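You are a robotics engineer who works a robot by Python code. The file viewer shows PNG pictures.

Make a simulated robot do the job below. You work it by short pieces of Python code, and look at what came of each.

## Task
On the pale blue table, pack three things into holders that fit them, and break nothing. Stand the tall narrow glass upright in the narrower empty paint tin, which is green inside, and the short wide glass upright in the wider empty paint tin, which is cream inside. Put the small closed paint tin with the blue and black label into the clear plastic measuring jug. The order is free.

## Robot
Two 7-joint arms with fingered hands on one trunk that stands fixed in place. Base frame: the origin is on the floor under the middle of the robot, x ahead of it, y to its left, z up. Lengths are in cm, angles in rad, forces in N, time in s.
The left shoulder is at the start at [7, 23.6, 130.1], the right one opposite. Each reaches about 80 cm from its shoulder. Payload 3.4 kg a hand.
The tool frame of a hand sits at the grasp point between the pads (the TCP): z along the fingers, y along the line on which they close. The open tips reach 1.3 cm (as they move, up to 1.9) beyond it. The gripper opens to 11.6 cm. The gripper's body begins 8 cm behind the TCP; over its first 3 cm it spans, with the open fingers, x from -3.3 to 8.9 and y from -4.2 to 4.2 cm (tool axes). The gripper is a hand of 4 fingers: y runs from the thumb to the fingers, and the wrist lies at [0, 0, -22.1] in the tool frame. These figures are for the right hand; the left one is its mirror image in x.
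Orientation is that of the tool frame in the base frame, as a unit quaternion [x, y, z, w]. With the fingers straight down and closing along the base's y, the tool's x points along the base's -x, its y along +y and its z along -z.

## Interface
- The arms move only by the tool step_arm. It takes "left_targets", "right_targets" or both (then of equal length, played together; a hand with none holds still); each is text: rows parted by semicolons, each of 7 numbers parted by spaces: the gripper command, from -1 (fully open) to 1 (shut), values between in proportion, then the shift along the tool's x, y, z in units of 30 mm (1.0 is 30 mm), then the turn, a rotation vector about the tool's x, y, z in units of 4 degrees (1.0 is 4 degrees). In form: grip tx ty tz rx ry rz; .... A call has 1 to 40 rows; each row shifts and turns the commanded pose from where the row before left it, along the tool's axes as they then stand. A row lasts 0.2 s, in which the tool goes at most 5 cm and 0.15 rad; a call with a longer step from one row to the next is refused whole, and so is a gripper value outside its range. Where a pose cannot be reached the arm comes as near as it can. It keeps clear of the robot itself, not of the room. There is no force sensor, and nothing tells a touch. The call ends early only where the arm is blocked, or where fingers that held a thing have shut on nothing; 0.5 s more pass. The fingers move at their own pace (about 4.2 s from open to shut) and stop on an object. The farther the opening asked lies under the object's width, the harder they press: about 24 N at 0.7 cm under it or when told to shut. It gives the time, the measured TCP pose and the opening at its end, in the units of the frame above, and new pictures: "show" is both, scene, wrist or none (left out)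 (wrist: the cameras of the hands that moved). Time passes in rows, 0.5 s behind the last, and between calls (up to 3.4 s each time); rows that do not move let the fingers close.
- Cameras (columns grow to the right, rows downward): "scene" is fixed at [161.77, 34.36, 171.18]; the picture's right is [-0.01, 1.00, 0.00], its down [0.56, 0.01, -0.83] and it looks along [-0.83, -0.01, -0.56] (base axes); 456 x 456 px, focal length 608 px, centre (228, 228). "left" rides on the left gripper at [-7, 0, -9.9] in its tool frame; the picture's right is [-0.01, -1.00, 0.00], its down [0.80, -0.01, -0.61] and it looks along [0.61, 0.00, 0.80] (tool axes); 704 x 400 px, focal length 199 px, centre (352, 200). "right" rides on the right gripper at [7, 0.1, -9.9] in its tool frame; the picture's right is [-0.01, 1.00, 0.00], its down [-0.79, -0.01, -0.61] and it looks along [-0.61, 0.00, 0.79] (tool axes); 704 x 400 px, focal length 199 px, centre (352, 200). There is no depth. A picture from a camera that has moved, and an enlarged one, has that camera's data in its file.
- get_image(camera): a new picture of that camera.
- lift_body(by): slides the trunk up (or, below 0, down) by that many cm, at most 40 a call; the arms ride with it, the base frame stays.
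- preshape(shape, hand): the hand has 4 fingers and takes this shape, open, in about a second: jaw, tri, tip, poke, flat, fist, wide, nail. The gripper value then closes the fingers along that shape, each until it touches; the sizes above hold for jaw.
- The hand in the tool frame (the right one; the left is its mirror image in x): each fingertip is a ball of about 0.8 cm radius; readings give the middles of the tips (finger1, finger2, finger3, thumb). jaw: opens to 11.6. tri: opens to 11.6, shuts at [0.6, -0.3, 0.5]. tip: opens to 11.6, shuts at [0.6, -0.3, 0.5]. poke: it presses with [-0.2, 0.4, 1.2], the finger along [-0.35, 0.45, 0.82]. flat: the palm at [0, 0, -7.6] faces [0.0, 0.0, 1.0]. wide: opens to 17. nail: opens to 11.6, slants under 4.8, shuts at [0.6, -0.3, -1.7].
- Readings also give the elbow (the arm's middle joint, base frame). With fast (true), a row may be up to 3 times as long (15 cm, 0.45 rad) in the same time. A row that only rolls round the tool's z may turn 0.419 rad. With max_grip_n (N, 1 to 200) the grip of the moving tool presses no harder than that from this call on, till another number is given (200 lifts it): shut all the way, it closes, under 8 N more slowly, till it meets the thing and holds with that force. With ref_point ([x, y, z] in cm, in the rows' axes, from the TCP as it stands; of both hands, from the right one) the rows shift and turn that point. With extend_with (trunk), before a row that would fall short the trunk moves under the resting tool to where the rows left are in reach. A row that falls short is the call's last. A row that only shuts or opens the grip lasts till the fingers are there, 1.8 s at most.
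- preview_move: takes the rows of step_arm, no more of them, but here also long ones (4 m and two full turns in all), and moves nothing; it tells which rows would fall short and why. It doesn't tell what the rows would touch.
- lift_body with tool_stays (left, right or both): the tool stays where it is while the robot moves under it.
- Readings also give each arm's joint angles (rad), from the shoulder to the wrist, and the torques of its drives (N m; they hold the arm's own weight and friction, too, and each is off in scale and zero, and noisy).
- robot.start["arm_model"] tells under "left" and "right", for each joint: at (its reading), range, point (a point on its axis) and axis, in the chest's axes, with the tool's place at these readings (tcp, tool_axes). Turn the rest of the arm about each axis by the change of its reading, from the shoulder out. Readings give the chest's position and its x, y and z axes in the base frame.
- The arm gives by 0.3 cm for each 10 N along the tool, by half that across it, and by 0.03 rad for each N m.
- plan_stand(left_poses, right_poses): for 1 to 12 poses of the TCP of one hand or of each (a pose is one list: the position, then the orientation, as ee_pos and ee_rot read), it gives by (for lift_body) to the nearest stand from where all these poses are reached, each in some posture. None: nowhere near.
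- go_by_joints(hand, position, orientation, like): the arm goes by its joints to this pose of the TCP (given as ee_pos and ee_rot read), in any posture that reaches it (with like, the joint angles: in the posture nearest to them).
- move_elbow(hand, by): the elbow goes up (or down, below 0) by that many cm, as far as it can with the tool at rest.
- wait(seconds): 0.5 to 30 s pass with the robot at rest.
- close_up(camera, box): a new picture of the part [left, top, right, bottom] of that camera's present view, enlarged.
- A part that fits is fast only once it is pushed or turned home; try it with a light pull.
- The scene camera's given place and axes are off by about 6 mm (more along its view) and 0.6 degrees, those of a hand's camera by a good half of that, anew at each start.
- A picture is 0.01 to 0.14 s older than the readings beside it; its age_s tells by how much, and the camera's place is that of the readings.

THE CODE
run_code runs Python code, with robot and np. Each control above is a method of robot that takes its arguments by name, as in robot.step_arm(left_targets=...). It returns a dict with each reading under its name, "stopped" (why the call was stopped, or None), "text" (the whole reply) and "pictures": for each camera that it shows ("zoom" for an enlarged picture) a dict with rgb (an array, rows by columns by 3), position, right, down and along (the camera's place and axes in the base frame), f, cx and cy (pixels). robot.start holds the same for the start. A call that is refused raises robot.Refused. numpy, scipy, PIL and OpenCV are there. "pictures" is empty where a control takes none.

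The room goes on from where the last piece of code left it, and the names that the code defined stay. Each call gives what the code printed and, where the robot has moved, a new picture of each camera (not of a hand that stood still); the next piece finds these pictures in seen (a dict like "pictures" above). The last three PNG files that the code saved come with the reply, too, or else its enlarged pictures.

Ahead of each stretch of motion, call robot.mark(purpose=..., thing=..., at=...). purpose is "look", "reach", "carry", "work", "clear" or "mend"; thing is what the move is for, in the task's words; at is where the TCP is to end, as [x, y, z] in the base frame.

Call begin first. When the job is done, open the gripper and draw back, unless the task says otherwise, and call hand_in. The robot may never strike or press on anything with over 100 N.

Request:
begin()

```text
The code runs in /workdir/runs/start0.
time_s: 0.0
left_ee_pos: [32.71, 43.6, 120.09]
left_ee_rot: [-0.001, 1.0, -0.001, -0.001]
left_width: 11.58
left_shape: jaw
left_fingertips: [[-1.92, 6.59, 0.49], [1.93, 6.59, 0.51], [1.93, -6.55, 0.47], [-1.86, -6.6, 0.52]]
left_joint angles: [0.702, 1.983, -0.485, 2.066, 1.967, -1.639, 1.847]
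left_joint torques: [2.68, 6.74, 5.91, -2.1, 0.07, 0.01, 0.03]
left_elbow: [2.5, 49.22, 139.05]
right_ee_pos: [46.12, 3.42, 121.8]
right_ee_rot: [0.001, 1.0, 0.0, -0.001]
right_width: 11.55
right_shape: jaw
right_fingertips: [[1.92, 6.67, 0.54], [-1.94, 6.57, 0.4], [-1.93, -6.58, 0.54], [1.86, -6.6, 0.53]]
right_joint angles: [1.728, 0.099, -1.326, 1.318, 1.662, -1.859, -0.319]
right_joint torques: [13.17, -0.03, 3.85, -0.04, 0.23, -0.29, 0.1]
right_elbow: [33.99, -23.78, 135.12]
trunk travel left (down, up): [-80.7, 13.3]
chest position: [0.2, 0.23, 130.03]
chest axes: [[1.0, 0.0004, -0.0022], [-0.0004, 1.0, -0.0017], [0.0022, 0.0017, 1.0]]
at 0 s; pictures: scene, right, left
```

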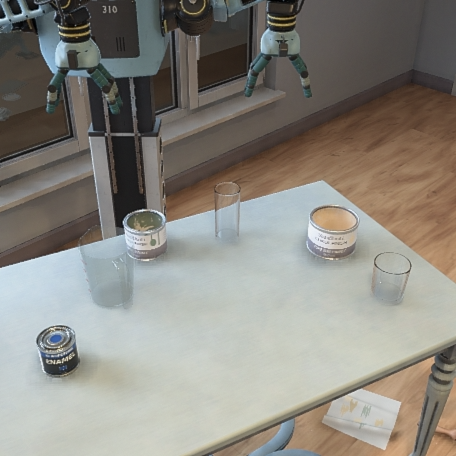

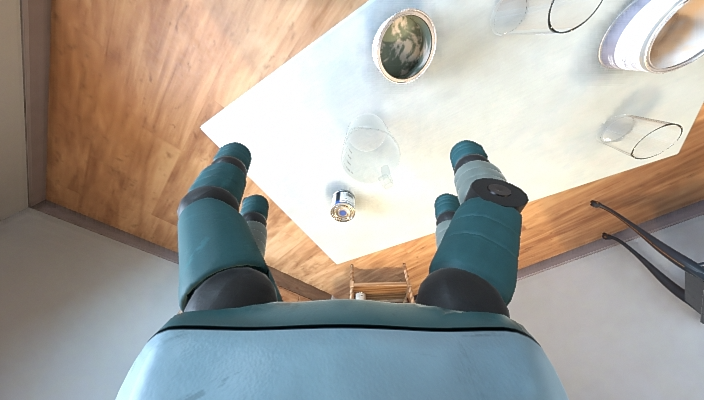

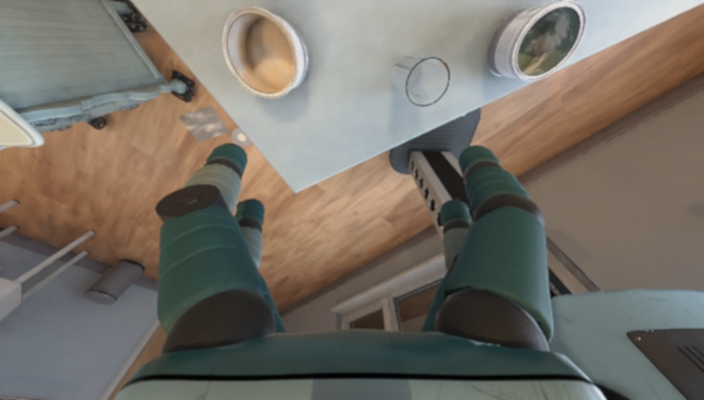

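```python
from PIL import Image
import json
S=robot.start
print(S.keys())
for c,p in S['pictures'].items():
    print(c,{k:v for k,v in p.items() if k!='rgb'})
print(json.dumps(S['arm_model']))
Z={}
def zoom(name,cam,box):
    r=robot.close_up(camera=cam,box=box)
    p=r['pictures']['zoom']; Z[name]=p
    Image.fromarray(p['rgb']).save(name+'.png')
    print(name,p['rgb'].shape,{k:v for k,v in p.items() if k!='rgb'})
    return p
zoom('s1','scene',[60,190,190,320])
zoom('s2','scene',[290,185,420,315])
zoom('s3','scene',[185,170,265,250])
```

```text
dict_keys(['stopped', 'text', 'time_s', 'left_ee_pos', 'left_ee_rot', 'left_width', 'left_shape', 'left_fingertips', 'left_joint angles', 'left_joint torques', 'left_elbow', 'right_ee_pos', 'right_ee_rot', 'right_width', 'right_shape', 'right_fingertips', 'right_joint angles', 'right_joint torques', 'right_elbow', 'trunk travel left (down, up)', 'chest position', 'chest axes', 'pictures', 'arm_model'])
scene {'position': array([161.77,  34.36, 171.18]), 'right': array([-0.0122,  0.9999,  0.    ]), 'down': array([ 0.5606,  0.0068, -0.8281]), 'along': array([-0.828 , -0.0101, -0.5606]), 'f': 608.1, 'cx': 228.0, 'cy': 228.0, 'age_s': 0.045}
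right {'position': array([ 39.22,   3.34, 131.57]), 'right': array([ 0.0083,  1.    , -0.0019]), 'down': array([ 0.7954, -0.0055,  0.6061]), 'along': array([ 0.606 , -0.0066, -0.7954]), 'f': 199.1, 'cx': 352.0, 'cy': 200.0, 'age_s': 0.039}
left {'position': array([ 39.73,  43.68, 130.  ]), 'right': array([ 0.0098, -0.9999,  0.0026]), 'down': array([-0.7944, -0.0062,  0.6073]), 'along': array([-0.6072, -0.0079, -0.7944]), 'f': 199.1, 'cx': 352.0, 'cy': 200.0, 'age_s': 0.019}
{"left": {"at": [0.70232, 1.98304, -0.4859, 2.06717, 1.96646, -1.63939, 1.84743], "range": [[-1.15192, 2.96706], [-0.40143, 2.56563], [-2.56563, 2.56563], [0.03491, 2.51327], [-2.86234, 2.86234], [-2.00713, 2.00713], [-3.00197, 3.00197]], "point": [[6.72, 16.7, 0.05], [6.72, 23.39, 0.06], [4.59, 30.91, 2.58], [2.35, 48.97, 9.16], [12.31, 48.89, 10.96], [32.12, 43.28, 12.43], [32.13, 43.29, 6.93]], "axis": [[0.0, -1.0, -0.0017], [0.7619, -0.0011, 0.6477], [0.2595, -0.9157, -0.3068], [0.169, 0.3558, -0.9191], [-0.9597, 0.272, -0.0712], [-0.2725, -0.9622, -0.0033], [-0.0035, -0.0024, 1.0]], "slides": [false, false, false, false, false, false, false], "tcp": [32.19, 43.33, -9.71], "tool_axes": [[-1.0, -0.0006, -0.0035], [-0.0006, 1.0, 0.0024], [0.0035, 0.0024, -1.0]]}, "right": {"at": [1.72753, 0.09861, -1.32645, 1.3186, 1.66068, -1.85843, -0.31887], "range": [[-1.15192, 2.96706], [-0.40143, 2.56563], [-2.56563, 2.56563], [0.03491, 2.51327], [-2.86234, 2.86234], [-2.00713, 2.00713], [-3.00197, 3.00197]], "point": [[6.72, -17.14, 0.0], [6.72, -23.83, -0.02], [14.78, -24.64, 1.27], [33.75, -23.76, 5.02], [39.35, -15.89, 8.06], [45.53, 2.89, 13.97], [45.55, 2.91, 8.47]], "axis": [[0.0, -1.0, -0.0017], [0.1582, 0.0016, -0.9874], [0.9826, -0.0987, 0.1572], [-0.177, -0.2424, 0.9539], [0.2995, 0.91, 0.2868], [0.9496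, -0.3133, 0.0024], [0.0033, 0.0023, -1.0]], "slides": [false, false, false, false, false, false, false], "tcp": [45.6, 2.95, -8.17], "tool_axes": [[-1.0, -0.0002, -0.0033], [-0.0002, 1.0, 0.0023], [0.0033, 0.0023, -1.0]]}}
s1 (456, 456, 3) {'position': array([161.77,  34.36, 171.18]), 'right': array([-0.0122,  0.9999,  0.    ]), 'down': array([ 0.5606,  0.0068, -0.8281]), 'along': array([-0.828 , -0.0101, -0.5606]), 'f': 2132.9, 'cx': 589.3, 'cy': 133.3, 'age_s': 0.045}
s2 (456, 456, 3) {'position': array([161.77,  34.36, 171.18]), 'right': array([-0.0122,  0.9999,  0.    ]), 'down': array([ 0.5606,  0.0068, -0.8281]), 'along': array([-0.828 , -0.0101, -0.5606]), 'f': 2132.9, 'cx': -217.5, 'cy': 150.8, 'age_s': 0.045}
s3 (456, 456, 3) {'position': array([161.77,  34.36, 171.18]), 'right': array([-0.0122,  0.9999,  0.    ]), 'down': array([ 0.5606,  0.0068, -0.8281]), 'along': array([-0.828 , -0.0101, -0.5606]), 'f': 3466.0, 'cx': 245.1, 'cy': 330.6, 'age_s': 0.045}
at 0 s; pictures: s1.png, s2.png, s3.png
```

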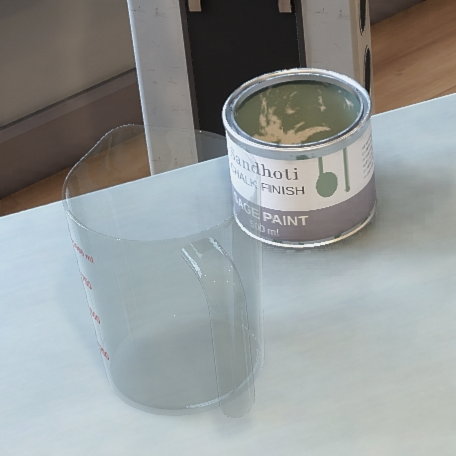

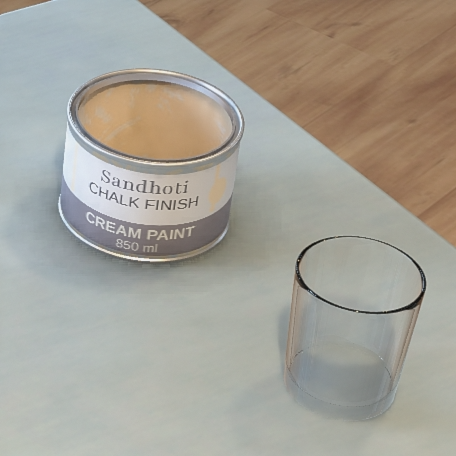

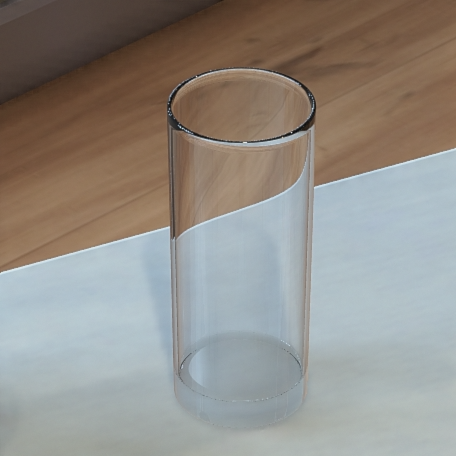

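```python
zoom('s4','scene',[20,312,96,388])
zoom('r1','right',[300,100,430,230])
zoom('r2','right',[350,0,450,100])
```

```text
s4 (456, 456, 3) {'position': array([161.77,  34.36, 171.18]), 'right': array([-0.0122,  0.9999,  0.    ]), 'down': array([ 0.5606,  0.0068, -0.8281]), 'along': array([-0.828 , -0.0101, -0.5606]), 'f': 3648.4, 'cx': 1248.0, 'cy': -504.0, 'age_s': 0.045}
r1 (400, 704, 3) {'position': array([ 39.22,   3.34, 131.57]), 'right': array([ 0.0083,  1.    , -0.0019]), 'down': array([ 0.7954, -0.0055,  0.6061]), 'along': array([ 0.606 , -0.0066, -0.7954]), 'f': 612.7, 'cx': 312.0, 'cy': 307.7, 'age_s': 0.039}
r2 (400, 704, 3) {'position': array([ 39.22,   3.34, 131.57]), 'right': array([ 0.0083,  1.    , -0.0019]), 'down': array([ 0.7954, -0.0055,  0.6061]), 'along': array([ 0.606 , -0.0066, -0.7954]), 'f': 796.5, 'cx': 160.0, 'cy': 800.0, 'age_s': 0.039}
at 0 s; pictures: s4.png, r1.png, r2.png
```

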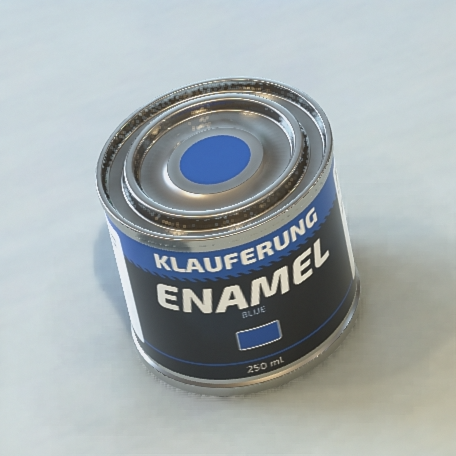

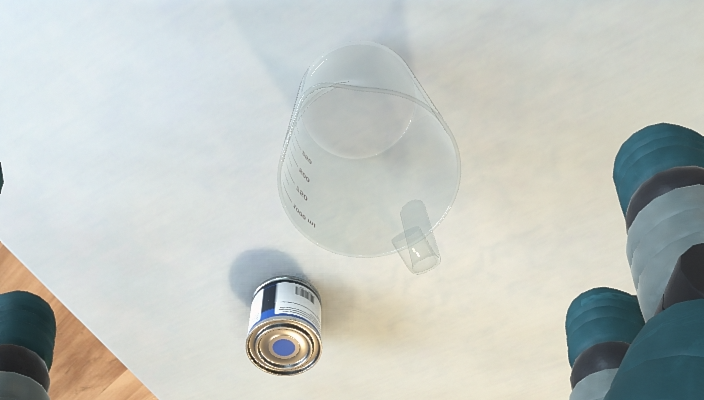

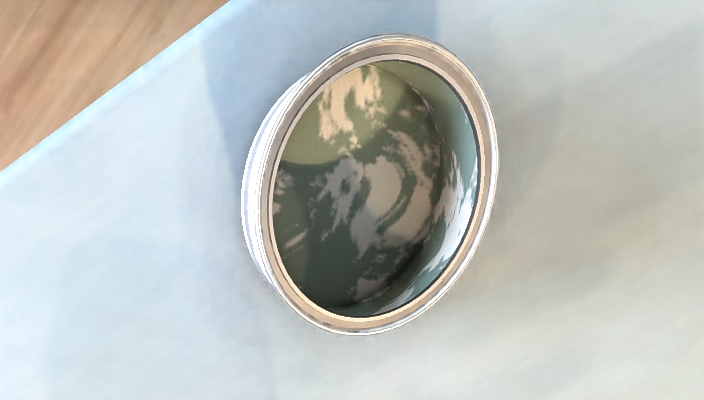

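```python
zoom('l1','left',[180,0,356,100])
zoom('l2','left',[350,35,490,115])
zoom('l3','left',[450,0,626,100])
```

```text
l1 (400, 704, 3) {'position': array([ 39.73,  43.68, 130.  ]), 'right': array([ 0.0098, -0.9999,  0.0026]), 'down': array([-0.7944, -0.0062,  0.6073]), 'along': array([-0.6072, -0.0079, -0.7944]), 'f': 796.5, 'cx': 688.0, 'cy': 800.0, 'age_s': 0.019}
l2 (400, 704, 3) {'position': array([ 39.73,  43.68, 130.  ]), 'right': array([ 0.0098, -0.9999,  0.0026]), 'down': array([-0.7944, -0.0062,  0.6073]), 'along': array([-0.6072, -0.0079, -0.7944]), 'f': 995.6, 'cx': 12.0, 'cy': 825.0, 'age_s': 0.019}
l3 (400, 704, 3) {'position': array([ 39.73,  43.68, 130.  ]), 'right': array([ 0.0098, -0.9999,  0.0026]), 'down': array([-0.7944, -0.0062,  0.6073]), 'along': array([-0.6072, -0.0079, -0.7944]), 'f': 796.5, 'cx': -392.0, 'cy': 800.0, 'age_s': 0.019}
at 0 s; pictures: l1.png, l2.png, l3.png
```

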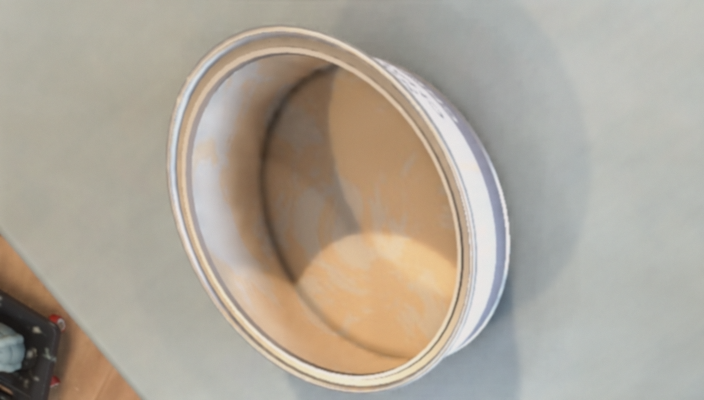

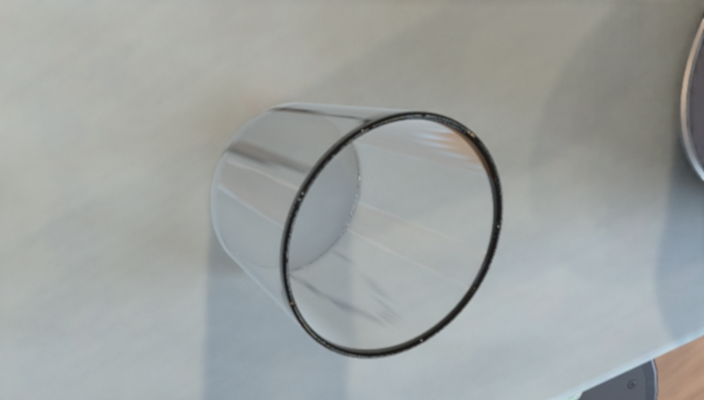

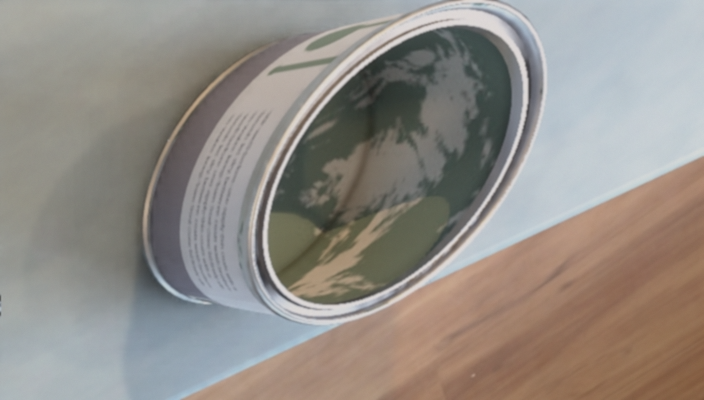

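```python
zoom('r3','right',[570,95,704,171])
zoom('s5','scene',[108,195,184,271])
zoom('s6','scene',[353,240,429,316])
```

```text
r3 (400, 704, 3) {'position': array([ 39.22,   3.34, 131.57]), 'right': array([ 0.0083,  1.    , -0.0019]), 'down': array([ 0.7954, -0.0055,  0.6061]), 'along': array([ 0.606 , -0.0066, -0.7954]), 'f': 1046.2, 'cx': -1145.3, 'cy': 552.0, 'age_s': 0.039}
s5 (456, 456, 3) {'position': array([161.77,  34.36, 171.18]), 'right': array([-0.0122,  0.9999,  0.    ]), 'down': array([ 0.5606,  0.0068, -0.8281]), 'along': array([-0.828 , -0.0101, -0.5606]), 'f': 3648.4, 'cx': 720.0, 'cy': 198.0, 'age_s': 0.045}
s6 (456, 456, 3) {'position': array([161.77,  34.36, 171.18]), 'right': array([-0.0122,  0.9999,  0.    ]), 'down': array([ 0.5606,  0.0068, -0.8281]), 'along': array([-0.828 , -0.0101, -0.5606]), 'f': 3648.4, 'cx': -750.0, 'cy': -72.0, 'age_s': 0.045}
at 0 s; pictures: r3.png, s5.png, s6.png
```

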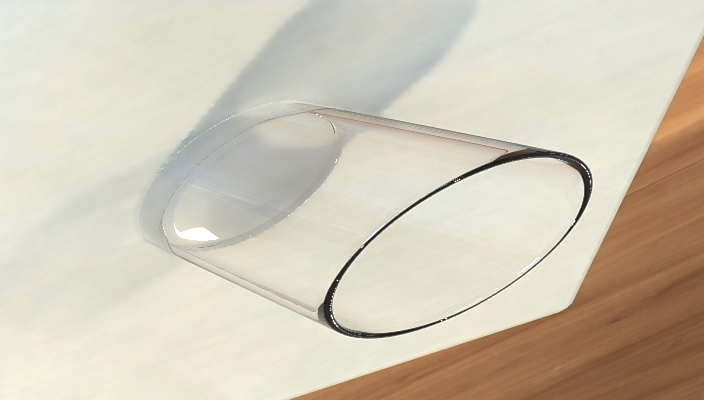

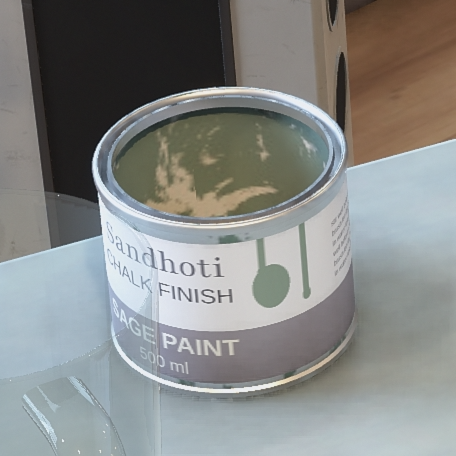

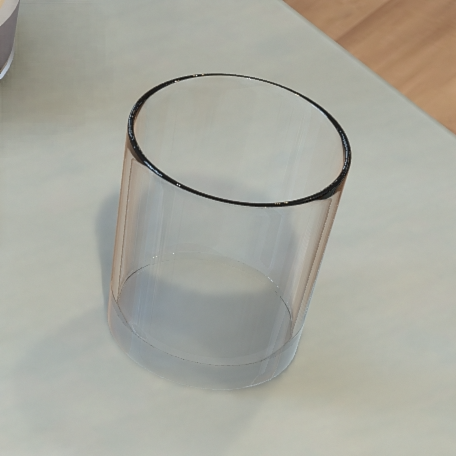

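```python
import cv2
from scipy.optimize import least_squares
from scipy.spatial.transform import Rotation as Rot
def ray(p,u,v):
    d=p['along']+p['right']*(u-p['cx'])/p['f']+p['down']*(v-p['cy'])/p['f']
    return np.array(p['position'],float),d/np.linalg.norm(d)
def onz(p,u,v,z):
    o,d=ray(p,u,v); return o+d*(z-o[2])/d[2]
def proj(p,X):
    X=np.atleast_2d(X)-p['position']
    z=X@p['along']
    return np.c_[p['cx']+p['f']*(X@p['right'])/z,p['cy']+p['f']*(X@p['down'])/z]
def circ(c,r,n=360):
    t=np.linspace(0,2*np.pi,n,endpoint=False)
    return np.c_[c[0]+r*np.cos(t),c[1]+r*np.sin(t),np.full(n,c[2])]
def fitc(obs,x0,fixz=None,fixr=None):
    def res(x):
        z=x[2] if fixz is None else fixz
        rr=x[3] if fixr is None else fixr
        out=[]
        for n,pts in obs.items():
            for u,v in pts:
                P=onz(Z[n],u,v,z); out.append(np.hypot(P[0]-x[0],P[1]-x[1])-rr)
        return np.array(out)
    s=least_squares(res,x0)
    if fixz is not None: s.x[2]=fixz
    if fixr is not None: s.x[3]=fixr
    return s.x.round(2),np.abs(s.fun).max().round(2),np.sqrt((s.fun**2).mean()).round(3)
def tri(obs):
    A=np.zeros((3,3));b=np.zeros(3);L=[]
    for p,(u,v) in obs:
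        o,d=ray(p,u,v);M=np.eye(3)-np.outer(d,d);A+=M;b+=M@o;L.append((M,o))
    X=np.linalg.solve(A,b);return X.round(2),[round(np.linalg.norm(M@(X-o)),2) for M,o in L]
OB={}
OB['g_in']={'r2':[(385,60),(480,165),(355,317),(273,205),(320,95),(450,92),(440,265),(295,280)],'l3':[(460,26),(512,90),(330,303),(269,235),(350,80),(455,225)],'s5':[(110,170),(222,106),(329,160),(215,217),(150,122),(290,119)]}
OB['g_out']={'r2':[(395,34),(498,155),(360,335),(260,205),(470,72),(460,268)],'l3':[(547,85),(330,325),(250,230),(490,215)],'s5':[(92,165),(218,86),(347,160),(130,113),(300,103)]}
OB['c_in']={'l1':[(283,54),(192,160),(360,375),(459,260),(390,105),(245,305)],'s2':[(78,112),(155,81),(234,125),(158,161)]}
OB['c_out']={'l1':[(280,26),(167,150),(362,392),(218,305)],'s2':[(67,110),(150,68),(245,123)]}
OB['tall_top']={'l2':[(425,112),(503,210),(365,358),(281,260),(330,152),(460,310)],'s3':[(167,105),(241,67),(317,105),(242,147)]}
OB['short_top']={'r3':[(548,150),(593,183),(365,338),(323,308),(430,192),(500,293)],'s6':[(127,125),(212,73),(352,158),(268,207)]}
OB['en_top']={'r1':[(246,345),(284,314),(322,343),(283,376)],'s4':[(96,178),(232,77),(334,145),(200,243)]}
OB['jug_top']={'r1':[(278,180),(461,170),(365,257),(305,232),(430,110)],'s1':[(64,195),(140,240),(200,232),(90,229),(190,130)]}
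for k,o in OB.items(): print(k,fitc(o,[50,20,85,4]))
P=S['pictures']
print('corner',tri([(P['scene'],(323,181)),(P['left'],(296,191))]))
print('blue dot',tri([(Z['s4'],(215,160)),(Z['r1'],(284,348))]))
```

```text
g_in (array([39.81, 12.51, 90.08,  4.23]), np.float64(0.76), np.float64(0.412))
g_out (array([39.62, 12.5 , 90.37,  4.87]), np.float64(0.7), np.float64(0.355))
c_in (array([   6112.03, -118607.19,     136.1 ,  118803.91]), np.float64(2.28), np.float64(1.115))
c_out (array([  3601.81, -55183.23,    145.52,  55334.9 ]), np.float64(1.99), np.float64(1.293))
tall_top (array([35.76, 32.72, 97.25,  3.13]), np.float64(0.2), np.float64(0.104))
short_top (array([55.68, 68.64, 90.09,  4.01]), np.float64(0.45), np.float64(0.328))
en_top (array([77.07,  0.25, 87.89,  3.73]), np.float64(0.21), np.float64(0.109))
jug_top (array([56.33,  6.85, 95.89,  5.72]), np.float64(0.2), np.float64(0.127))
corner (array([ 6.71, 59.81, 82.85]), [np.float64(0.43), np.float64(0.43)])
blue dot (array([77.23,  0.25, 87.95]), [np.float64(0.05), np.float64(0.05)])
at 0 s; pictures: none, as the robot has not moved
```

```python
zoom('r4','right',[570,0,704,76])
zoom('r5','right',[480,0,614,76])
zoom('s7','scene',[295,195,371,271])
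```

```text
r4 (400, 704, 3) {'position': array([ 39.22,   3.34, 131.57]), 'right': array([ 0.0083,  1.    , -0.0019]), 'down': array([ 0.7954, -0.0055,  0.6061]), 'along': array([ 0.606 , -0.0066, -0.7954]), 'f': 1046.2, 'cx': -1145.3, 'cy': 1050.7, 'age_s': 0.039}
r5 (400, 704, 3) {'position': array([ 39.22,   3.34, 131.57]), 'right': array([ 0.0083,  1.    , -0.0019]), 'down': array([ 0.7954, -0.0055,  0.6061]), 'along': array([ 0.606 , -0.0066, -0.7954]), 'f': 1046.2, 'cx': -672.5, 'cy': 1050.7, 'age_s': 0.039}
s7 (456, 456, 3) {'position': array([161.77,  34.36, 171.18]), 'right': array([-0.0122,  0.9999,  0.    ]), 'down': array([ 0.5606,  0.0068, -0.8281]), 'along': array([-0.828 , -0.0101, -0.5606]), 'f': 3648.4, 'cx': -402.0, 'cy': 198.0, 'age_s': 0.045}
at 0 s; pictures: r4.png, r5.png, s7.png
```

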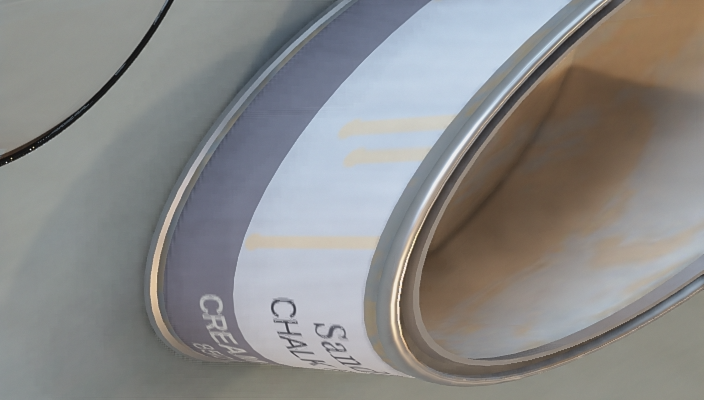

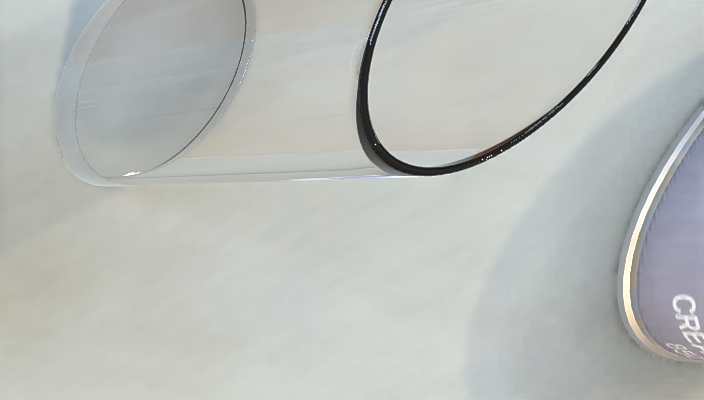

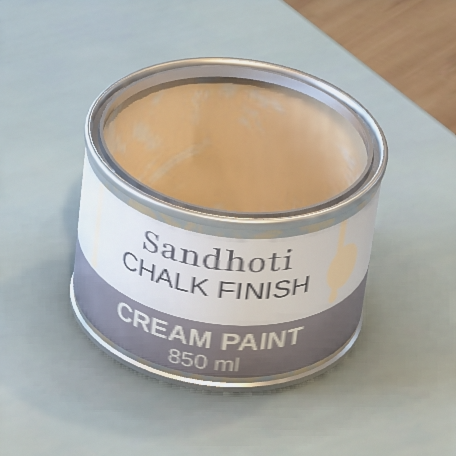

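```python
zoom('s8','scene',[60,220,152,312])
zoom('r6','right',[312,108,452,188])
zoom('r7','right',[285,172,402,238])
```

```text
s8 (456, 456, 3) {'position': array([161.77,  34.36, 171.18]), 'right': array([-0.0122,  0.9999,  0.    ]), 'down': array([ 0.5606,  0.0068, -0.8281]), 'along': array([-0.828 , -0.0101, -0.5606]), 'f': 3013.9, 'cx': 832.7, 'cy': 39.7, 'age_s': 0.045}
r6 (400, 704, 3) {'position': array([ 39.22,   3.34, 131.57]), 'right': array([ 0.0083,  1.    , -0.0019]), 'down': array([ 0.7954, -0.0055,  0.6061]), 'along': array([ 0.606 , -0.0066, -0.7954]), 'f': 995.6, 'cx': 202.0, 'cy': 460.0, 'age_s': 0.039}
r7 (400, 704, 3) {'position': array([ 39.22,   3.34, 131.57]), 'right': array([ 0.0083,  1.    , -0.0019]), 'down': array([ 0.7954, -0.0055,  0.6061]), 'along': array([ 0.606 , -0.0066, -0.7954]), 'f': 1198.2, 'cx': 403.1, 'cy': 169.9, 'age_s': 0.039}
at 0 s; pictures: s8.png, r6.png, r7.png
```

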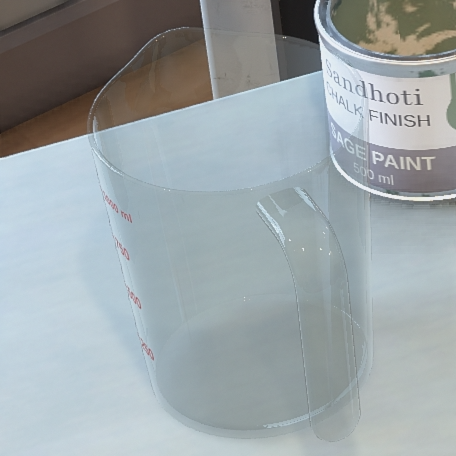

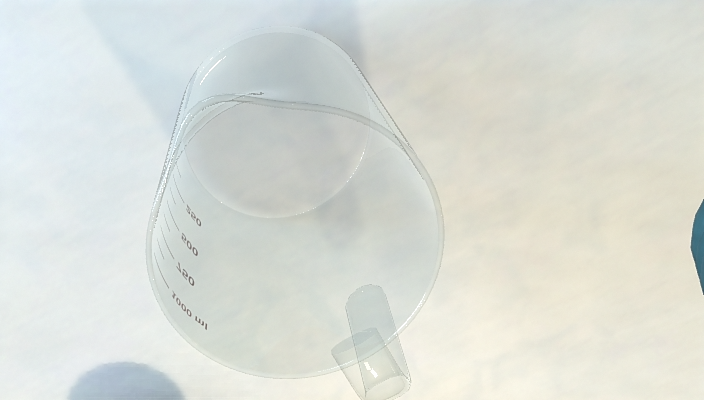

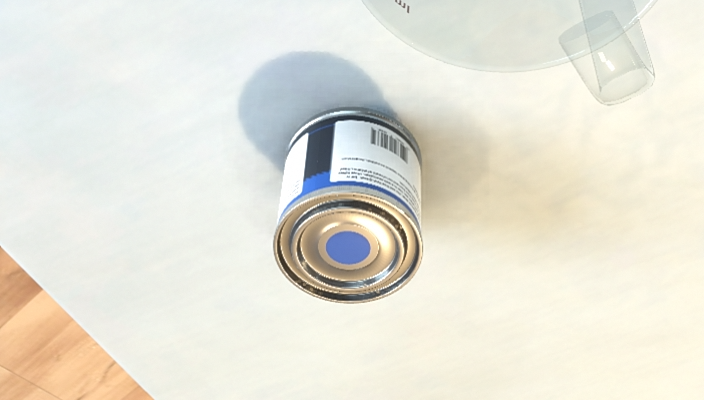

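```python
Z['S']=P['scene'];Z['R']=P['right'];Z['L']=P['left']
OB['c_in']={'l1':[(283,54),(192,160),(360,375),(459,260),(390,105),(245,305)],'s7':[(104,130),(225,77),(367,160),(250,213)],'r4':[(419,290),(480,360),(500,130),(600,322)]}
OB['c_out']={'l1':[(280,26),(167,150),(362,392),(218,305)],'s7':[(85,130),(222,57),(388,155),(130,74),(330,84)],'r4':[(470,386),(600,350)]}
OB['c_bot']={'s7':[(70,295),(225,394),(130,367),(320,373)],'r4':[(143,290),(200,145),(280,55)],'l1':[(511,245),(485,325)]}
OB['g_bot']={'s5':[(235,398),(150,378),(320,372)],'l3':[(141,230),(180,120),(175,297)]}
OB['tall_top']['r5']=[(358,100),(430,177),(550,120),(620,42)]
OB['tall_bot']={'s3':[(240,430),(200,420),(285,418)],'r5':[(55,120),(75,175),(75,40)],'l2':[(210,205),(230,145)]}
OB['short_bot']={'s6':[(225,390),(150,372),(280,375)],'r3':[(138,215),(200,135),(260,104)]}
OB['en_top']={'r7':[(274,245),(349,190),(424,242),(348,304),(297,286),(400,286)],'s4':[(96,178),(232,77),(334,145),(150,100),(300,93)]}
OB['en_bot']={'s4':[(230,397),(300,375),(165,380)],'r7':[(355,106),(315,118),(395,117)]}
OB['jug_top']={'r6':[(146,245),(444,230),(290,379),(190,341),(410,324),(420,163)],'s8':[(88,130),(220,192),(130,175),(290,180),(280,36)]}
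OB['jug_bot']={'r6':[(280,27),(220,48),(340,48)],'s8':[(245,438),(185,422),(295,431)]}
rings=list(OB)
objs=['g','c','tall','short','en','jug']
init={'g':(39.7,12.5),'c':(37,57),'tall':(35.8,32.7),'short':(55.7,68.6),'en':(77,0.3),'jug':(56.3,6.9)}
topz={'g':90,'c':90,'tall':97,'short':90,'en':88,'jug':96}
def camof(n): return {'s':0,'r':1,'l':2}[n[0].lower()]
def corr(p,e):
    R=Rot.from_rotvec(e[3:]).as_matrix();q=dict(p)
    q['position']=p['position']+e[:3]
    for k in('right','down','along'):q[k]=R@p[k]
    return q
PT={'corner1':{'S':(323,180.5),'L':(296,191.5)}}
# table edge (near robot) points
EDGE={'s3':[(0,272),(456,149)],'s1':[(0,216),(456,93)],'l3':[(185,398),(700,157)],'r2':[(0,172),(228,0)],'R':[(200.5,127)],'L':[(296,191.5)],'s2':[(0,14)]}
EDGE2={'s2':[(140,0),(456,262)],'l1':[(0,232),(140,397)],'r3':[(572,303),(700,42)],'L':[(296,191.5)]}
def unpack(x):
    E=x[:18].reshape(3,6);i=18;O={}
    for o in objs:O[o]=x[i:i+3];i+=3
    RR={}
    for r in rings:RR[r]=x[i];i+=1
    return E,O,RR,x[i],x[i+1:]
def res(x,verbose=False):
    E,O,RR,zt,ed=unpack(x);out=[]
    C={n:corr(Z[n],E[camof(n)]) for n in Z}
    for r in rings:
        o=r.split('_')[0];z=zt if r.endswith('bot') else O[o][2]
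        if r.endswith('_in'): z-=0.1
        for n,pts in OB[r].items():
            e=[np.hypot(*(onz(C[n],u,v,z)[:2]-O[o][:2]))-RR[r] for u,v in pts]
            if verbose: print(r,n,np.round(e,2))
            out+=[a/0.08 for a in e]
    for EE,(a,d) in ((EDGE,ed[:2]),(EDGE2,ed[2:4])):
        for n,pts in EE.items():
            e=[onz(C[n],u,v,zt)[:2]@[np.cos(a),np.sin(a)]-d for u,v in pts]
            if verbose: print('edge',n,np.round(e,2))
            out+=[a_/0.25 for a_ in e]
    sg=np.array([[.6]*3+[.0075]*3,[.25]*3+[.0045]*3,[.25]*3+[.0045]*3])
    return np.r_[out,(E/sg).ravel()]
x0=np.r_[np.zeros(18),np.ravel([[*init[o],topz[o]] for o in objs]),[4.5]*len(rings),81.5,0.5,35,2.07,50]
sol=least_squares(res,x0,loss='soft_l1')
E,O,RR,zt,ed=unpack(sol.x);res(sol.x,True)
np.set_printoptions(suppress=True,precision=3)
print(E);print(O);print({k:round(v,2) for k,v in RR.items()});print(zt,ed)
```

```text
g_in r2 [ 0.09  0.18  0.14  0.01 -0.   -0.03 -0.11 -0.02]
g_in l3 [ 0.16 -0.05  0.07 -0.03  0.02 -0.14]
g_in s5 [ 0.14 -0.23  0.19 -0.16 -0.03 -0.28]
g_out r2 [-0.04  0.03  0.   -0.27 -0.03 -0.16]
g_out l3 [ 0.11  0.06 -0.08 -0.01]
g_out s5 [ 0.    0.32  0.08  0.13 -0.1 ]
c_in l1 [ 0.07  0.04  0.13  0.05 -0.08 -0.15]
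c_in s7 [ 0.05 -0.46  0.07 -0.02]
c_in r4 [ 0.    0.06 -0.05 -0.18]
c_out l1 [-0.04  0.06 -0.03 -0.01]
c_out s7 [-0.01  0.11  0.02  0.01  0.01]
c_out r4 [-0.04 -0.03]
tall_top l2 [-0.01  0.   -0.05  0.02 -0.02 -0.09]
tall_top s3 [-0.02  0.2   0.01  0.05]
tall_top r5 [ 0.01  0.02  0.   -0.02]
short_top r3 [ 0.02 -0.05 -0.04  0.09  0.    0.09]
short_top s6 [ 0.01 -0.01 -0.02 -0.03]
en_top r7 [-0.02  0.03  0.01  0.08 -0.01 -0.17]
en_top s4 [-0.01  0.01  0.02  0.08 -0.09]
jug_top r6 [ 0.09 -0.01  0.05 -0.03  0.02 -0.03]
jug_top s8 [ 0.05 -0.05 -0.16  0.13 -0.06]
c_bot s7 [ 0.05  0.15 -0.04 -0.06]
c_bot r4 [ 0.05 -0.01 -0.13]
c_bot l1 [ 0.01 -0.01]
g_bot s5 [ 0.04 -0.25  0.03]
g_bot l3 [-0.   -0.03  0.05]
tall_bot s3 [ 0.08 -0.02 -0.08]
tall_bot r5 [-0.04  0.03  0.05]
tall_bot l2 [ 0.04 -0.06]
short_bot s6 [-0.02  0.01  0.04]
short_bot r3 [-0.03 -0.04  0.04]
en_bot s4 [ 0.1  -0.02 -0.03]
en_bot r7 [ 0.02 -0.15  0.04]
jug_bot r6 [0.01 0.01 0.03]
jug_bot s8 [ 0.01 -0.05 -0.  ]
edge s3 [0.07 0.08]
edge s1 [0.11 0.13]
edge l3 [-0.15 -0.03]
edge r2 [-0.14 -0.24]
edge R [0.13]
edge L [0.07]
edge s2 [-0.1]
edge s2 [ 0.17 -1.18]
edge l1 [0.17 0.22]
edge r3 [ 0.01 -0.01]
edge L [-0.33]
[[ 0.015 -0.131 -0.256  0.002 -0.004  0.003]
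 [ 0.18   0.162  0.273 -0.003 -0.014 -0.002]
 [-0.185 -0.128 -0.175  0.     0.001 -0.   ]]
{'g': array([40.226, 12.333, 89.551]), 'c': array([38.103, 58.216, 89.638]), 'tall': array([35.38 , 32.216, 95.971]), 'short': array([56.713, 68.45 , 90.326]), 'en': array([78.512,  0.249, 88.164]), 'jug': array([57.43 ,  6.862, 95.626])}
{'g_in': np.float64(4.22), 'g_out': np.float64(5.06), 'c_in': np.float64(5.23), 'c_out': np.float64(6.06), 'tall_top': np.float64(3.19), 'short_top': np.float64(3.98), 'en_top': np.float64(3.68), 'jug_top': np.float64(5.85), 'c_bot': np.float64(5.99), 'g_bot': np.float64(5.06), 'tall_bot': np.float64(2.95), 'short_bot': np.float64(3.42), 'en_bot': np.float64(3.68), 'jug_bot': np.float64(4.84)}
81.29495587127045 [ 0.485 32.579  2.062 50.479]
at 0 s; pictures: none, as the robot has not moved
```

```python
zoom('h1','scene',[30,10,140,120])
zoom('h2','scene',[225,0,335,110])
```

```text
h1 (456, 456, 3) {'position': array([161.77,  34.36, 171.18]), 'right': array([-0.012,  1.   ,  0.   ]), 'down': array([ 0.561,  0.007, -0.828]), 'along': array([-0.828, -0.01 , -0.561]), 'f': 2520.7, 'cx': 820.8, 'cy': 903.7, 'age_s': 0.045}
h2 (456, 456, 3) {'position': array([161.77,  34.36, 171.18]), 'right': array([-0.012,  1.   ,  0.   ]), 'down': array([ 0.561,  0.007, -0.828]), 'along': array([-0.828, -0.01 , -0.561]), 'f': 2520.7, 'cx': 12.4, 'cy': 945.2, 'age_s': 0.045}
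at 0 s; pictures: h1.png, h2.png
```

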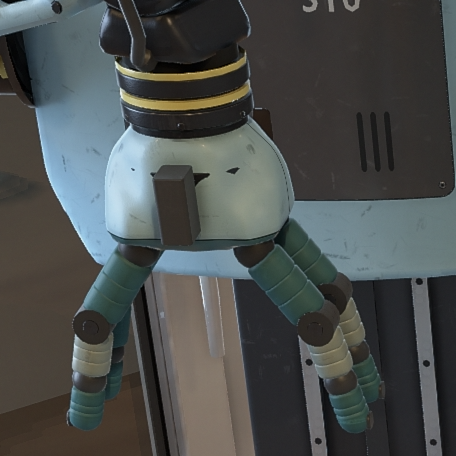

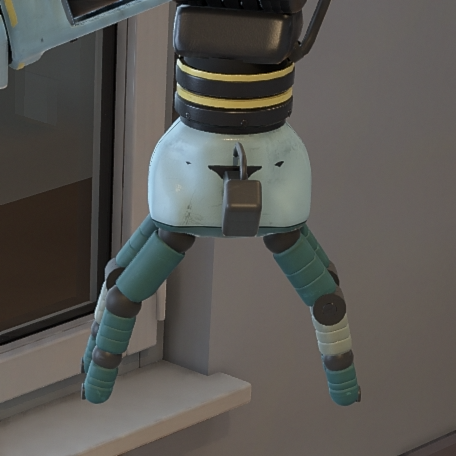

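```python
def onx(p,u,v,x):
    o,d=ray(p,u,v); return o+d*(x-o[0])/d[0]
h2=corr(Z['h2'],E[0]);h1=corr(Z['h1'],E[0])
for nm,(u,v) in dict(b1=(177,234),k1=(124,300),d1=(106,357),t1=(97,388),b2=(280,234),k2=(329,308),d2=(338,360),t2=(345,390)).items():
    print(nm,onx(h2,u,v,34.61)-np.array(S['left_ee_pos']))
for nm,(u,v) in dict(b1=(140,250),k1=(92,325),d1=(89,380),t1=(86,414),b2=(254,250),k2=(318,326),d2=(341,382),t2=(354,416)).items():
    print(nm,onx(h1,u,v,48.02)-np.array(S['right_ee_pos']))
for cam,side in(('h1','right'),('h2','left')):
    R=Rot.from_quat(S[side+'_ee_rot']);T=R.apply(S[side+'_fingertips'])+S[side+'_ee_pos']
    print(proj(corr(Z[cam],E[0]),T),proj(Z[cam],T))
    n=side[0].upper()
    print(n,proj(corr(Z[n],E[camof(n)]),T),proj(Z[n],T))
zoom('f1','right',[190,125,330,235]);zoom('f2','right',[390,125,530,235])
```

```text
b1 [ 1.9   -2.87   8.101]
k1 [ 1.9   -5.489  4.6  ]
d1 [ 1.9   -6.355  1.498]
t1 [ 1.9   -6.794 -0.224]
b2 [1.9   2.394 8.136]
k2 [1.9   5.177 4.247]
d2 [1.9   5.854 1.425]
t2 [ 1.9    6.348 -0.234]
b1 [ 1.9   -2.667  7.91 ]
k1 [ 1.9   -5.512  4.226]
d1 [ 1.9   -6.107  1.451]
t1 [ 1.9   -6.539 -0.302]
b2 [1.9   2.67  7.948]
k2 [1.9   5.25  4.258]
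d2 [1.9   6.044 1.446]
t2 [ 1.9    6.49  -0.298]
[[371.105 389.466]
 [355.634 418.419]
 [ 85.838 418.734]
 [105.045 387.542]] [[362.503 407.206]
 [347.062 436.263]
 [ 77.528 437.307]
 [ 96.709 406.006]]
R [[470.65  150.811]
 [449.632 205.108]
 [257.329 204.368]
 [236.855 153.249]] [[473.382 158.805]
 [452.031 212.442]
 [258.067 211.671]
 [238.047 161.035]]
[[349.271 394.863]
 [342.4   367.864]
 [100.493 365.139]
 [100.612 392.86 ]] [[339.266 410.265]
 [332.378 383.262]
 [ 91.02  381.188]
 [ 91.172 408.93 ]]
L [[231.338 157.583]
 [252.044 210.207]
 [446.654 211.648]
 [467.146 159.909]] [[236.197 159.511]
 [255.637 210.876]
 [446.666 212.311]
 [466.683 161.81 ]]
f1 (400, 704, 3) {'position': array([ 39.22,   3.34, 131.57]), 'right': array([ 0.008,  1.   , -0.002]), 'down': array([ 0.795, -0.005,  0.606]), 'along': array([ 0.606, -0.007, -0.795]), 'f': 724.1, 'cx': 686.5, 'cy': 272.7, 'age_s': 0.039}
f2 (400, 704, 3) {'position': array([ 39.22,   3.34, 131.57]), 'right': array([ 0.008,  1.   , -0.002]), 'down': array([ 0.795, -0.005,  0.606]), 'along': array([ 0.606, -0.007, -0.795]), 'f': 724.1, 'cx': -40.7, 'cy': 272.7, 'age_s': 0.039}
at 0 s; pictures: f1.png, f2.png
```

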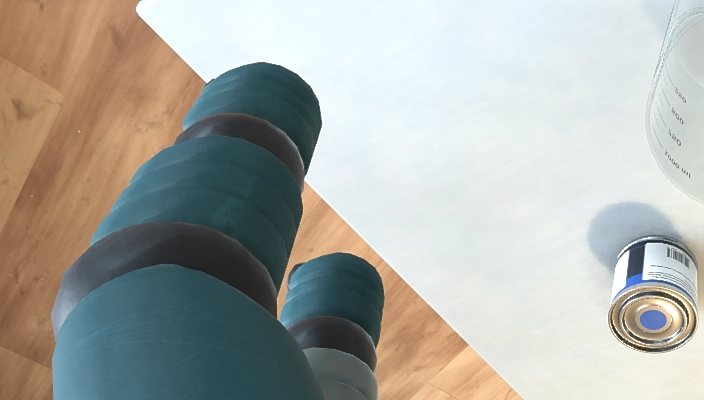

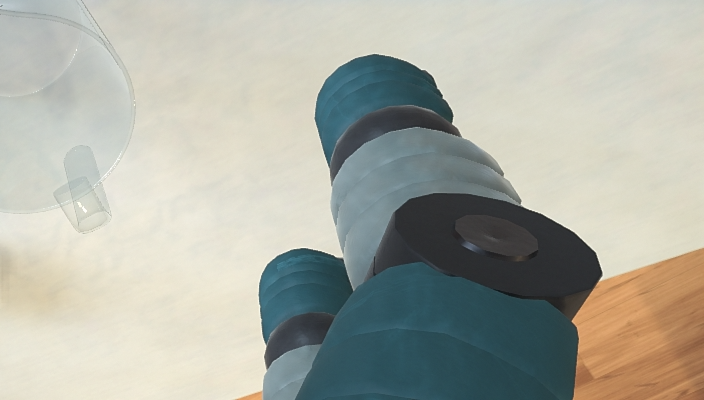

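```python
AM=S['arm_model']
def fk(side,q,H=130.03,full=False):
    m=AM[side];R=np.eye(3);t=np.zeros(3);pts=[]
    for i in range(7):
        a=np.array(m['axis'][i]);p=np.array(m['point'][i])
        pts.append(R@p+t)
        Ri=Rot.from_rotvec(a/np.linalg.norm(a)*(q[i]-m['at'][i])).as_matrix()
        t=t+R@(p-Ri@p);R=R@Ri
    CA=np.array(S['chest axes']).T;c=np.array([0.2,0.23,H])
    pos=CA@(R@np.array(m['tcp'])+t)+c;Rt=CA@R@np.array(m['tool_axes']).T
    if full:return pos,Rt,[CA@p+c for p in pts]
    return pos,Rt
def ik(side,pos,R,H,q0,w=0.02):
    rg=np.array(AM[side]['range']);Rm=R.as_matrix();q0=np.clip(q0,rg[:,0]+.04,rg[:,1]-.04)
    def f(q):
        p,Rt=fk(side,q,H);return np.r_[p-pos,30*Rot.from_matrix(Rt@Rm.T).as_rotvec(),w*(q-q0)]
    s=least_squares(f,q0,bounds=(rg[:,0]+.03,rg[:,1]-.03))
    return s.x,np.linalg.norm(s.fun[:6])
DOWN=Rot.from_quat([0,1,0,0])
def ori(az,tilt,roll=0):
    # fingers lean by tilt (deg) toward azimuth az; roll about tool z
    return Rot.from_euler('z',az,degrees=True)*Rot.from_euler('y',-tilt,degrees=True)*DOWN*Rot.from_euler('z',roll,degrees=True)
for side in('left','right'):
    q=np.array(AM[side]['at']);print(side,fk(side,q)[0])
    for e in(0.035,0.15,0.3,0.45,0.6):
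        q[3]=e;p=fk(side,q,full=True)[2];print('  ',e,np.linalg.norm(p[5]-p[1]).round(2))
for th in(25,30,35,40,45,50):
    r=robot.plan_stand(left_poses=[[56.7,68.45,89.5,*ori(42,th).as_quat()]]);print('short',th,r['text'][:200])
for th in(55,60,65,70,75):
    r=robot.plan_stand(right_poses=[[78.5,0.25,85.7,*ori(18.4,th,180).as_quat()]]);print('en',th,r['text'][:200])
```

```text
left [ 32.351  43.556 120.176]
   0.035 57.79
   0.15 57.97
   0.3 57.91
   0.45 57.53
   0.6 56.82
right [ 45.781   3.184 121.755]
   0.035 57.78
   0.15 57.96
   0.3 57.9
   0.45 57.52
   0.6 56.82
short 25 by: None
short 30 by: None
short 35 by: -20.0
short 40 by: -20.0
short 45 by: -20.0
short 50 by: -20.0
en 55 by: None
en 60 by: None
en 65 by: None
en 70 by: -30.0
en 75 by: -40.0
at 0 s; pictures: scene
```

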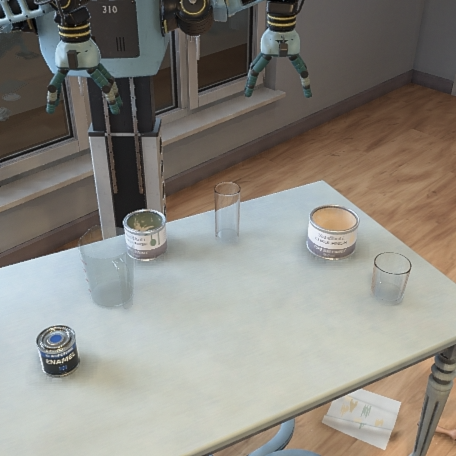

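```python
from scipy.ndimage import gaussian_filter1d
from scipy.spatial.transform import Slerp
LAST=dict(S)
def upd(r):
    for k,v in r.items():
        if k not in('pictures',):LAST[k]=v
    return r
def pose(side): return np.array(LAST[side+'_ee_pos'],float),Rot.from_quat(LAST[side+'_ee_rot'])
def dense(start,wps,v,w,blend):
    # wps: list of (pos,Rot[,speed]); returns poses sampled at 1/20 row
    Ps=[start[0]];Qs=[start[1].as_quat()];p0,R0=start
    for wp in wps:
        p1=np.array(wp[0],float);R1=wp[1] if wp[1] is not None else R0;vv=wp[2] if len(wp)>2 else v
        n=max(1,int(np.ceil(20*max(np.linalg.norm(p1-p0)/vv,(R0.inv()*R1).magnitude()/w))))
        sl=Slerp([0,1],Rot.concatenate([R0,R1]))
        for t in np.linspace(0,1,n+1)[1:]:
            Ps.append(p0+(p1-p0)*t);q=sl(t).as_quat();Qs.append(q if q@Qs[-1]>0 else -q)
        p0,R0=p1,R1
    A=np.c_[np.array(Ps),np.array(Qs)];s=20*blend;pad=int(2*s)+1
    A=np.r_[[A[0]]*pad,A,[A[-1]]*pad]
    return gaussian_filter1d(A,s,axis=0,mode='nearest',truncate=2)
def sample(A,n):
    idx=np.linspace(0,len(A)-1,n+1)
    B=np.array([np.interp(idx,np.arange(len(A)),A[:,j]) for j in range(7)]).T
    return [(b[:3],Rot.from_quat(b[3:])) for b in B]
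def torows(ps,g):
    n=len(ps)-1
    G=[g(i/(max(n-1,1))) for i in range(n)] if callable(g) else [g]*n
    out=[]
    for (p0,R0),(p1,R1),gg in zip(ps[:-1],ps[1:],G):
        t=R0.inv().apply(p1-p0)/3;r=np.degrees((R0.inv()*R1).as_rotvec())/4
        out.append(' '.join('%.4f'%a for a in [gg,*t,*r]))
    return '; '.join(out)
GR={'left':-1,'right':-1}
def plan(left=None,right=None,gl=None,gr=None,v=3.2,w=0.125,blend=0.8):
    D={s:dense(pose(s),wp,v,w,blend) for s,wp in(('left',left),('right',right)) if wp}
    n=max(int(np.ceil(len(A)/20)) for A in D.values())
    g={'left':GR['left'] if gl is None else gl,'right':GR['right'] if gr is None else gr}
    global PS;PS={s:sample(A,n) for s,A in D.items()}
    return {s+'_targets':torows(PS[s],g[s]) for s in D}
def brief(sides=('left','right')):
    print('t',LAST['time_s'],'stopped',LAST.get('stopped'),'chest',LAST['chest position'])
    for s in sides:
        print(s,LAST[s+'_ee_pos'],LAST[s+'_ee_rot'],'w',LAST[s+'_width'],'\n  tips',LAST[s+'_fingertips'],'\n  q',LAST[s+'_joint angles'],'tau',LAST[s+'_joint torques'],'elbow',LAST[s+'_elbow'])
def run(kw,show='none',**k):
    r=upd(robot.step_arm(**kw,show=show,**k))
    for key,t in kw.items():GR[key.split('_')[0]]=float(t.split(';')[-1].split()[0])
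    brief([key.split('_')[0] for key in kw]);return r
def gw(wd,mx=11.6): return 1-2*wd/mx
kw=plan(left=[([35.4,32.2,108],DOWN),([35.4,32.2,101.5],DOWN)],right=[([68.5,-3.1,123.5],ori(18.4,68,180))],gl=gw(9.6))
print(len(PS['left']));print(robot.preview_move(**kw)['text'])
q=np.array(AM['right']['at'])
for p,R in PS['right'][::2]:
    q,e=ik('right',p,R,130,q);print(p,q,round(e,2),fk('right',q,full=True)[2][3])
```

```text
28
every row is in reach
left fingertips at the last pose, as now bent (base frame): [[37.2, 38.8, 101.1], [33.4, 38.8, 101.0], [33.4, 25.6, 101.0], [37.2, 25.6, 101.0]]
right fingertips at the last pose, as now bent (base frame): [[71.6, -9.1, 125.1], [70.3, -9.6, 121.6], [66.1, 2.9, 121.6], [67.4, 3.4, 125.1]]
[ 46.12   3.42 121.8 ] [ 1.731  0.083 -1.328  1.287  1.659 -1.86  -0.332] 0.0 [ 33.948 -23.071 135.109]
[ 46.57    3.289 121.834] [ 1.722  0.102 -1.318  1.288  1.662 -1.841 -0.299] 0.0 [ 33.994 -23.597 134.885]
[ 48.306   2.783 121.966] [ 1.683  0.176 -1.277  1.301  1.671 -1.76  -0.171] 0.0 [ 34.068 -25.661 133.942]
[ 50.201   2.231 122.11 ] [ 1.637  0.257 -1.235  1.331  1.673 -1.66  -0.025] 0.0 [ 33.943 -27.93  132.774]
[ 52.097   1.679 122.254] [ 1.586  0.338 -1.196  1.375  1.664 -1.548  0.131] 0.0 [ 33.597 -30.132 131.495]
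[ 53.993   1.126 122.398] [ 1.532  0.414 -1.162  1.43   1.64  -1.425  0.299] 0.0 [ 33.052 -32.174 130.166]
[ 55.888   0.574 122.542] [ 1.477  0.482 -1.135  1.49   1.595 -1.293  0.484] 0.0 [ 32.367 -33.964 128.864]
[ 57.784   0.022 122.686] [ 1.424  0.539 -1.117  1.551  1.521 -1.16   0.695] 0.0 [ 31.643 -35.408 127.656]
[ 59.68  -0.53 122.83] [ 1.374  0.579 -1.105  1.606  1.406 -1.036  0.941] 0.0 [ 31.007 -36.406 126.555]
[ 61.575  -1.083 122.974] [ 1.324  0.595 -1.092  1.649  1.236 -0.943  1.229] 0.0 [ 30.593 -36.819 125.443]
[ 63.471  -1.635 123.118] [ 1.267  0.58  -1.064  1.674  1.015 -0.904  1.545] 0.0 [ 30.481 -36.487 124.118]
[ 65.366  -2.187 123.262] [ 1.207  0.531 -1.022  1.673  0.773 -0.923  1.855] 0.0 [ 30.659 -35.33  122.615]
[ 67.257  -2.738 123.406] [ 1.161  0.454 -0.982  1.64   0.545 -0.982  2.133] 0.0 [ 31.065 -33.429 121.285]
[ 68.436  -3.081 123.495] [ 1.143  0.395 -0.961  1.601  0.419 -1.03   2.29 ] 0.0 [ 31.406 -31.932 120.698]
at 0 s; pictures: scene
```

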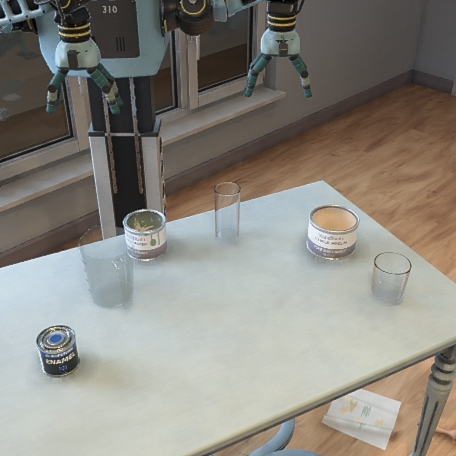

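```python
robot.mark(purpose='reach',thing='tall narrow glass',at=[35.4,32.2,93.6])
r=run(kw)
zoom('l4','left',[212,70,492,230])
```

```text
t 6.7 stopped None chest [0.27, 0.24, 130.07]
left [35.34, 32.22, 101.48] [0.0, 1.0, -0.001, -0.001] w 9.7 
  tips [[-1.92, 5.59, 0.49], [1.91, 5.63, 0.52], [1.88, -5.61, 0.51], [-1.88, -5.64, 0.49]] 
  q [0.34, 1.452, -0.524, 2.257, 1.368, -1.501, 2.314] tau [4.46, 7.11, 5.74, 1.09, 0.13, 0.07, 0.07] elbow [10.68, 50.38, 126.63]
right [68.42, -3.27, 123.44] [0.818, 0.135, 0.552, -0.089] w 11.55 
  tips [[1.92, 6.67, 0.54], [-1.94, 6.57, 0.4], [-1.93, -6.58, 0.54], [1.86, -6.6, 0.53]] 
  q [1.225, 0.461, -1.077, 1.63, 0.457, -1.0, 2.393] tau [12.92, -0.45, 4.01, 2.72, -0.34, 0.23, 0.18] elbow [31.61, -33.57, 122.64]
l4 (400, 704, 3) {'position': array([ 42.39,  32.13, 111.49]), 'right': array([ 0.011, -1.   ,  0.003]), 'down': array([-0.793, -0.007,  0.609]), 'along': array([-0.609, -0.009, -0.793]), 'f': 497.8, 'cx': 352.0, 'cy': 325.0, 'age_s': 0.032}
at 7 s; pictures: scene, right, left, l4.png
```

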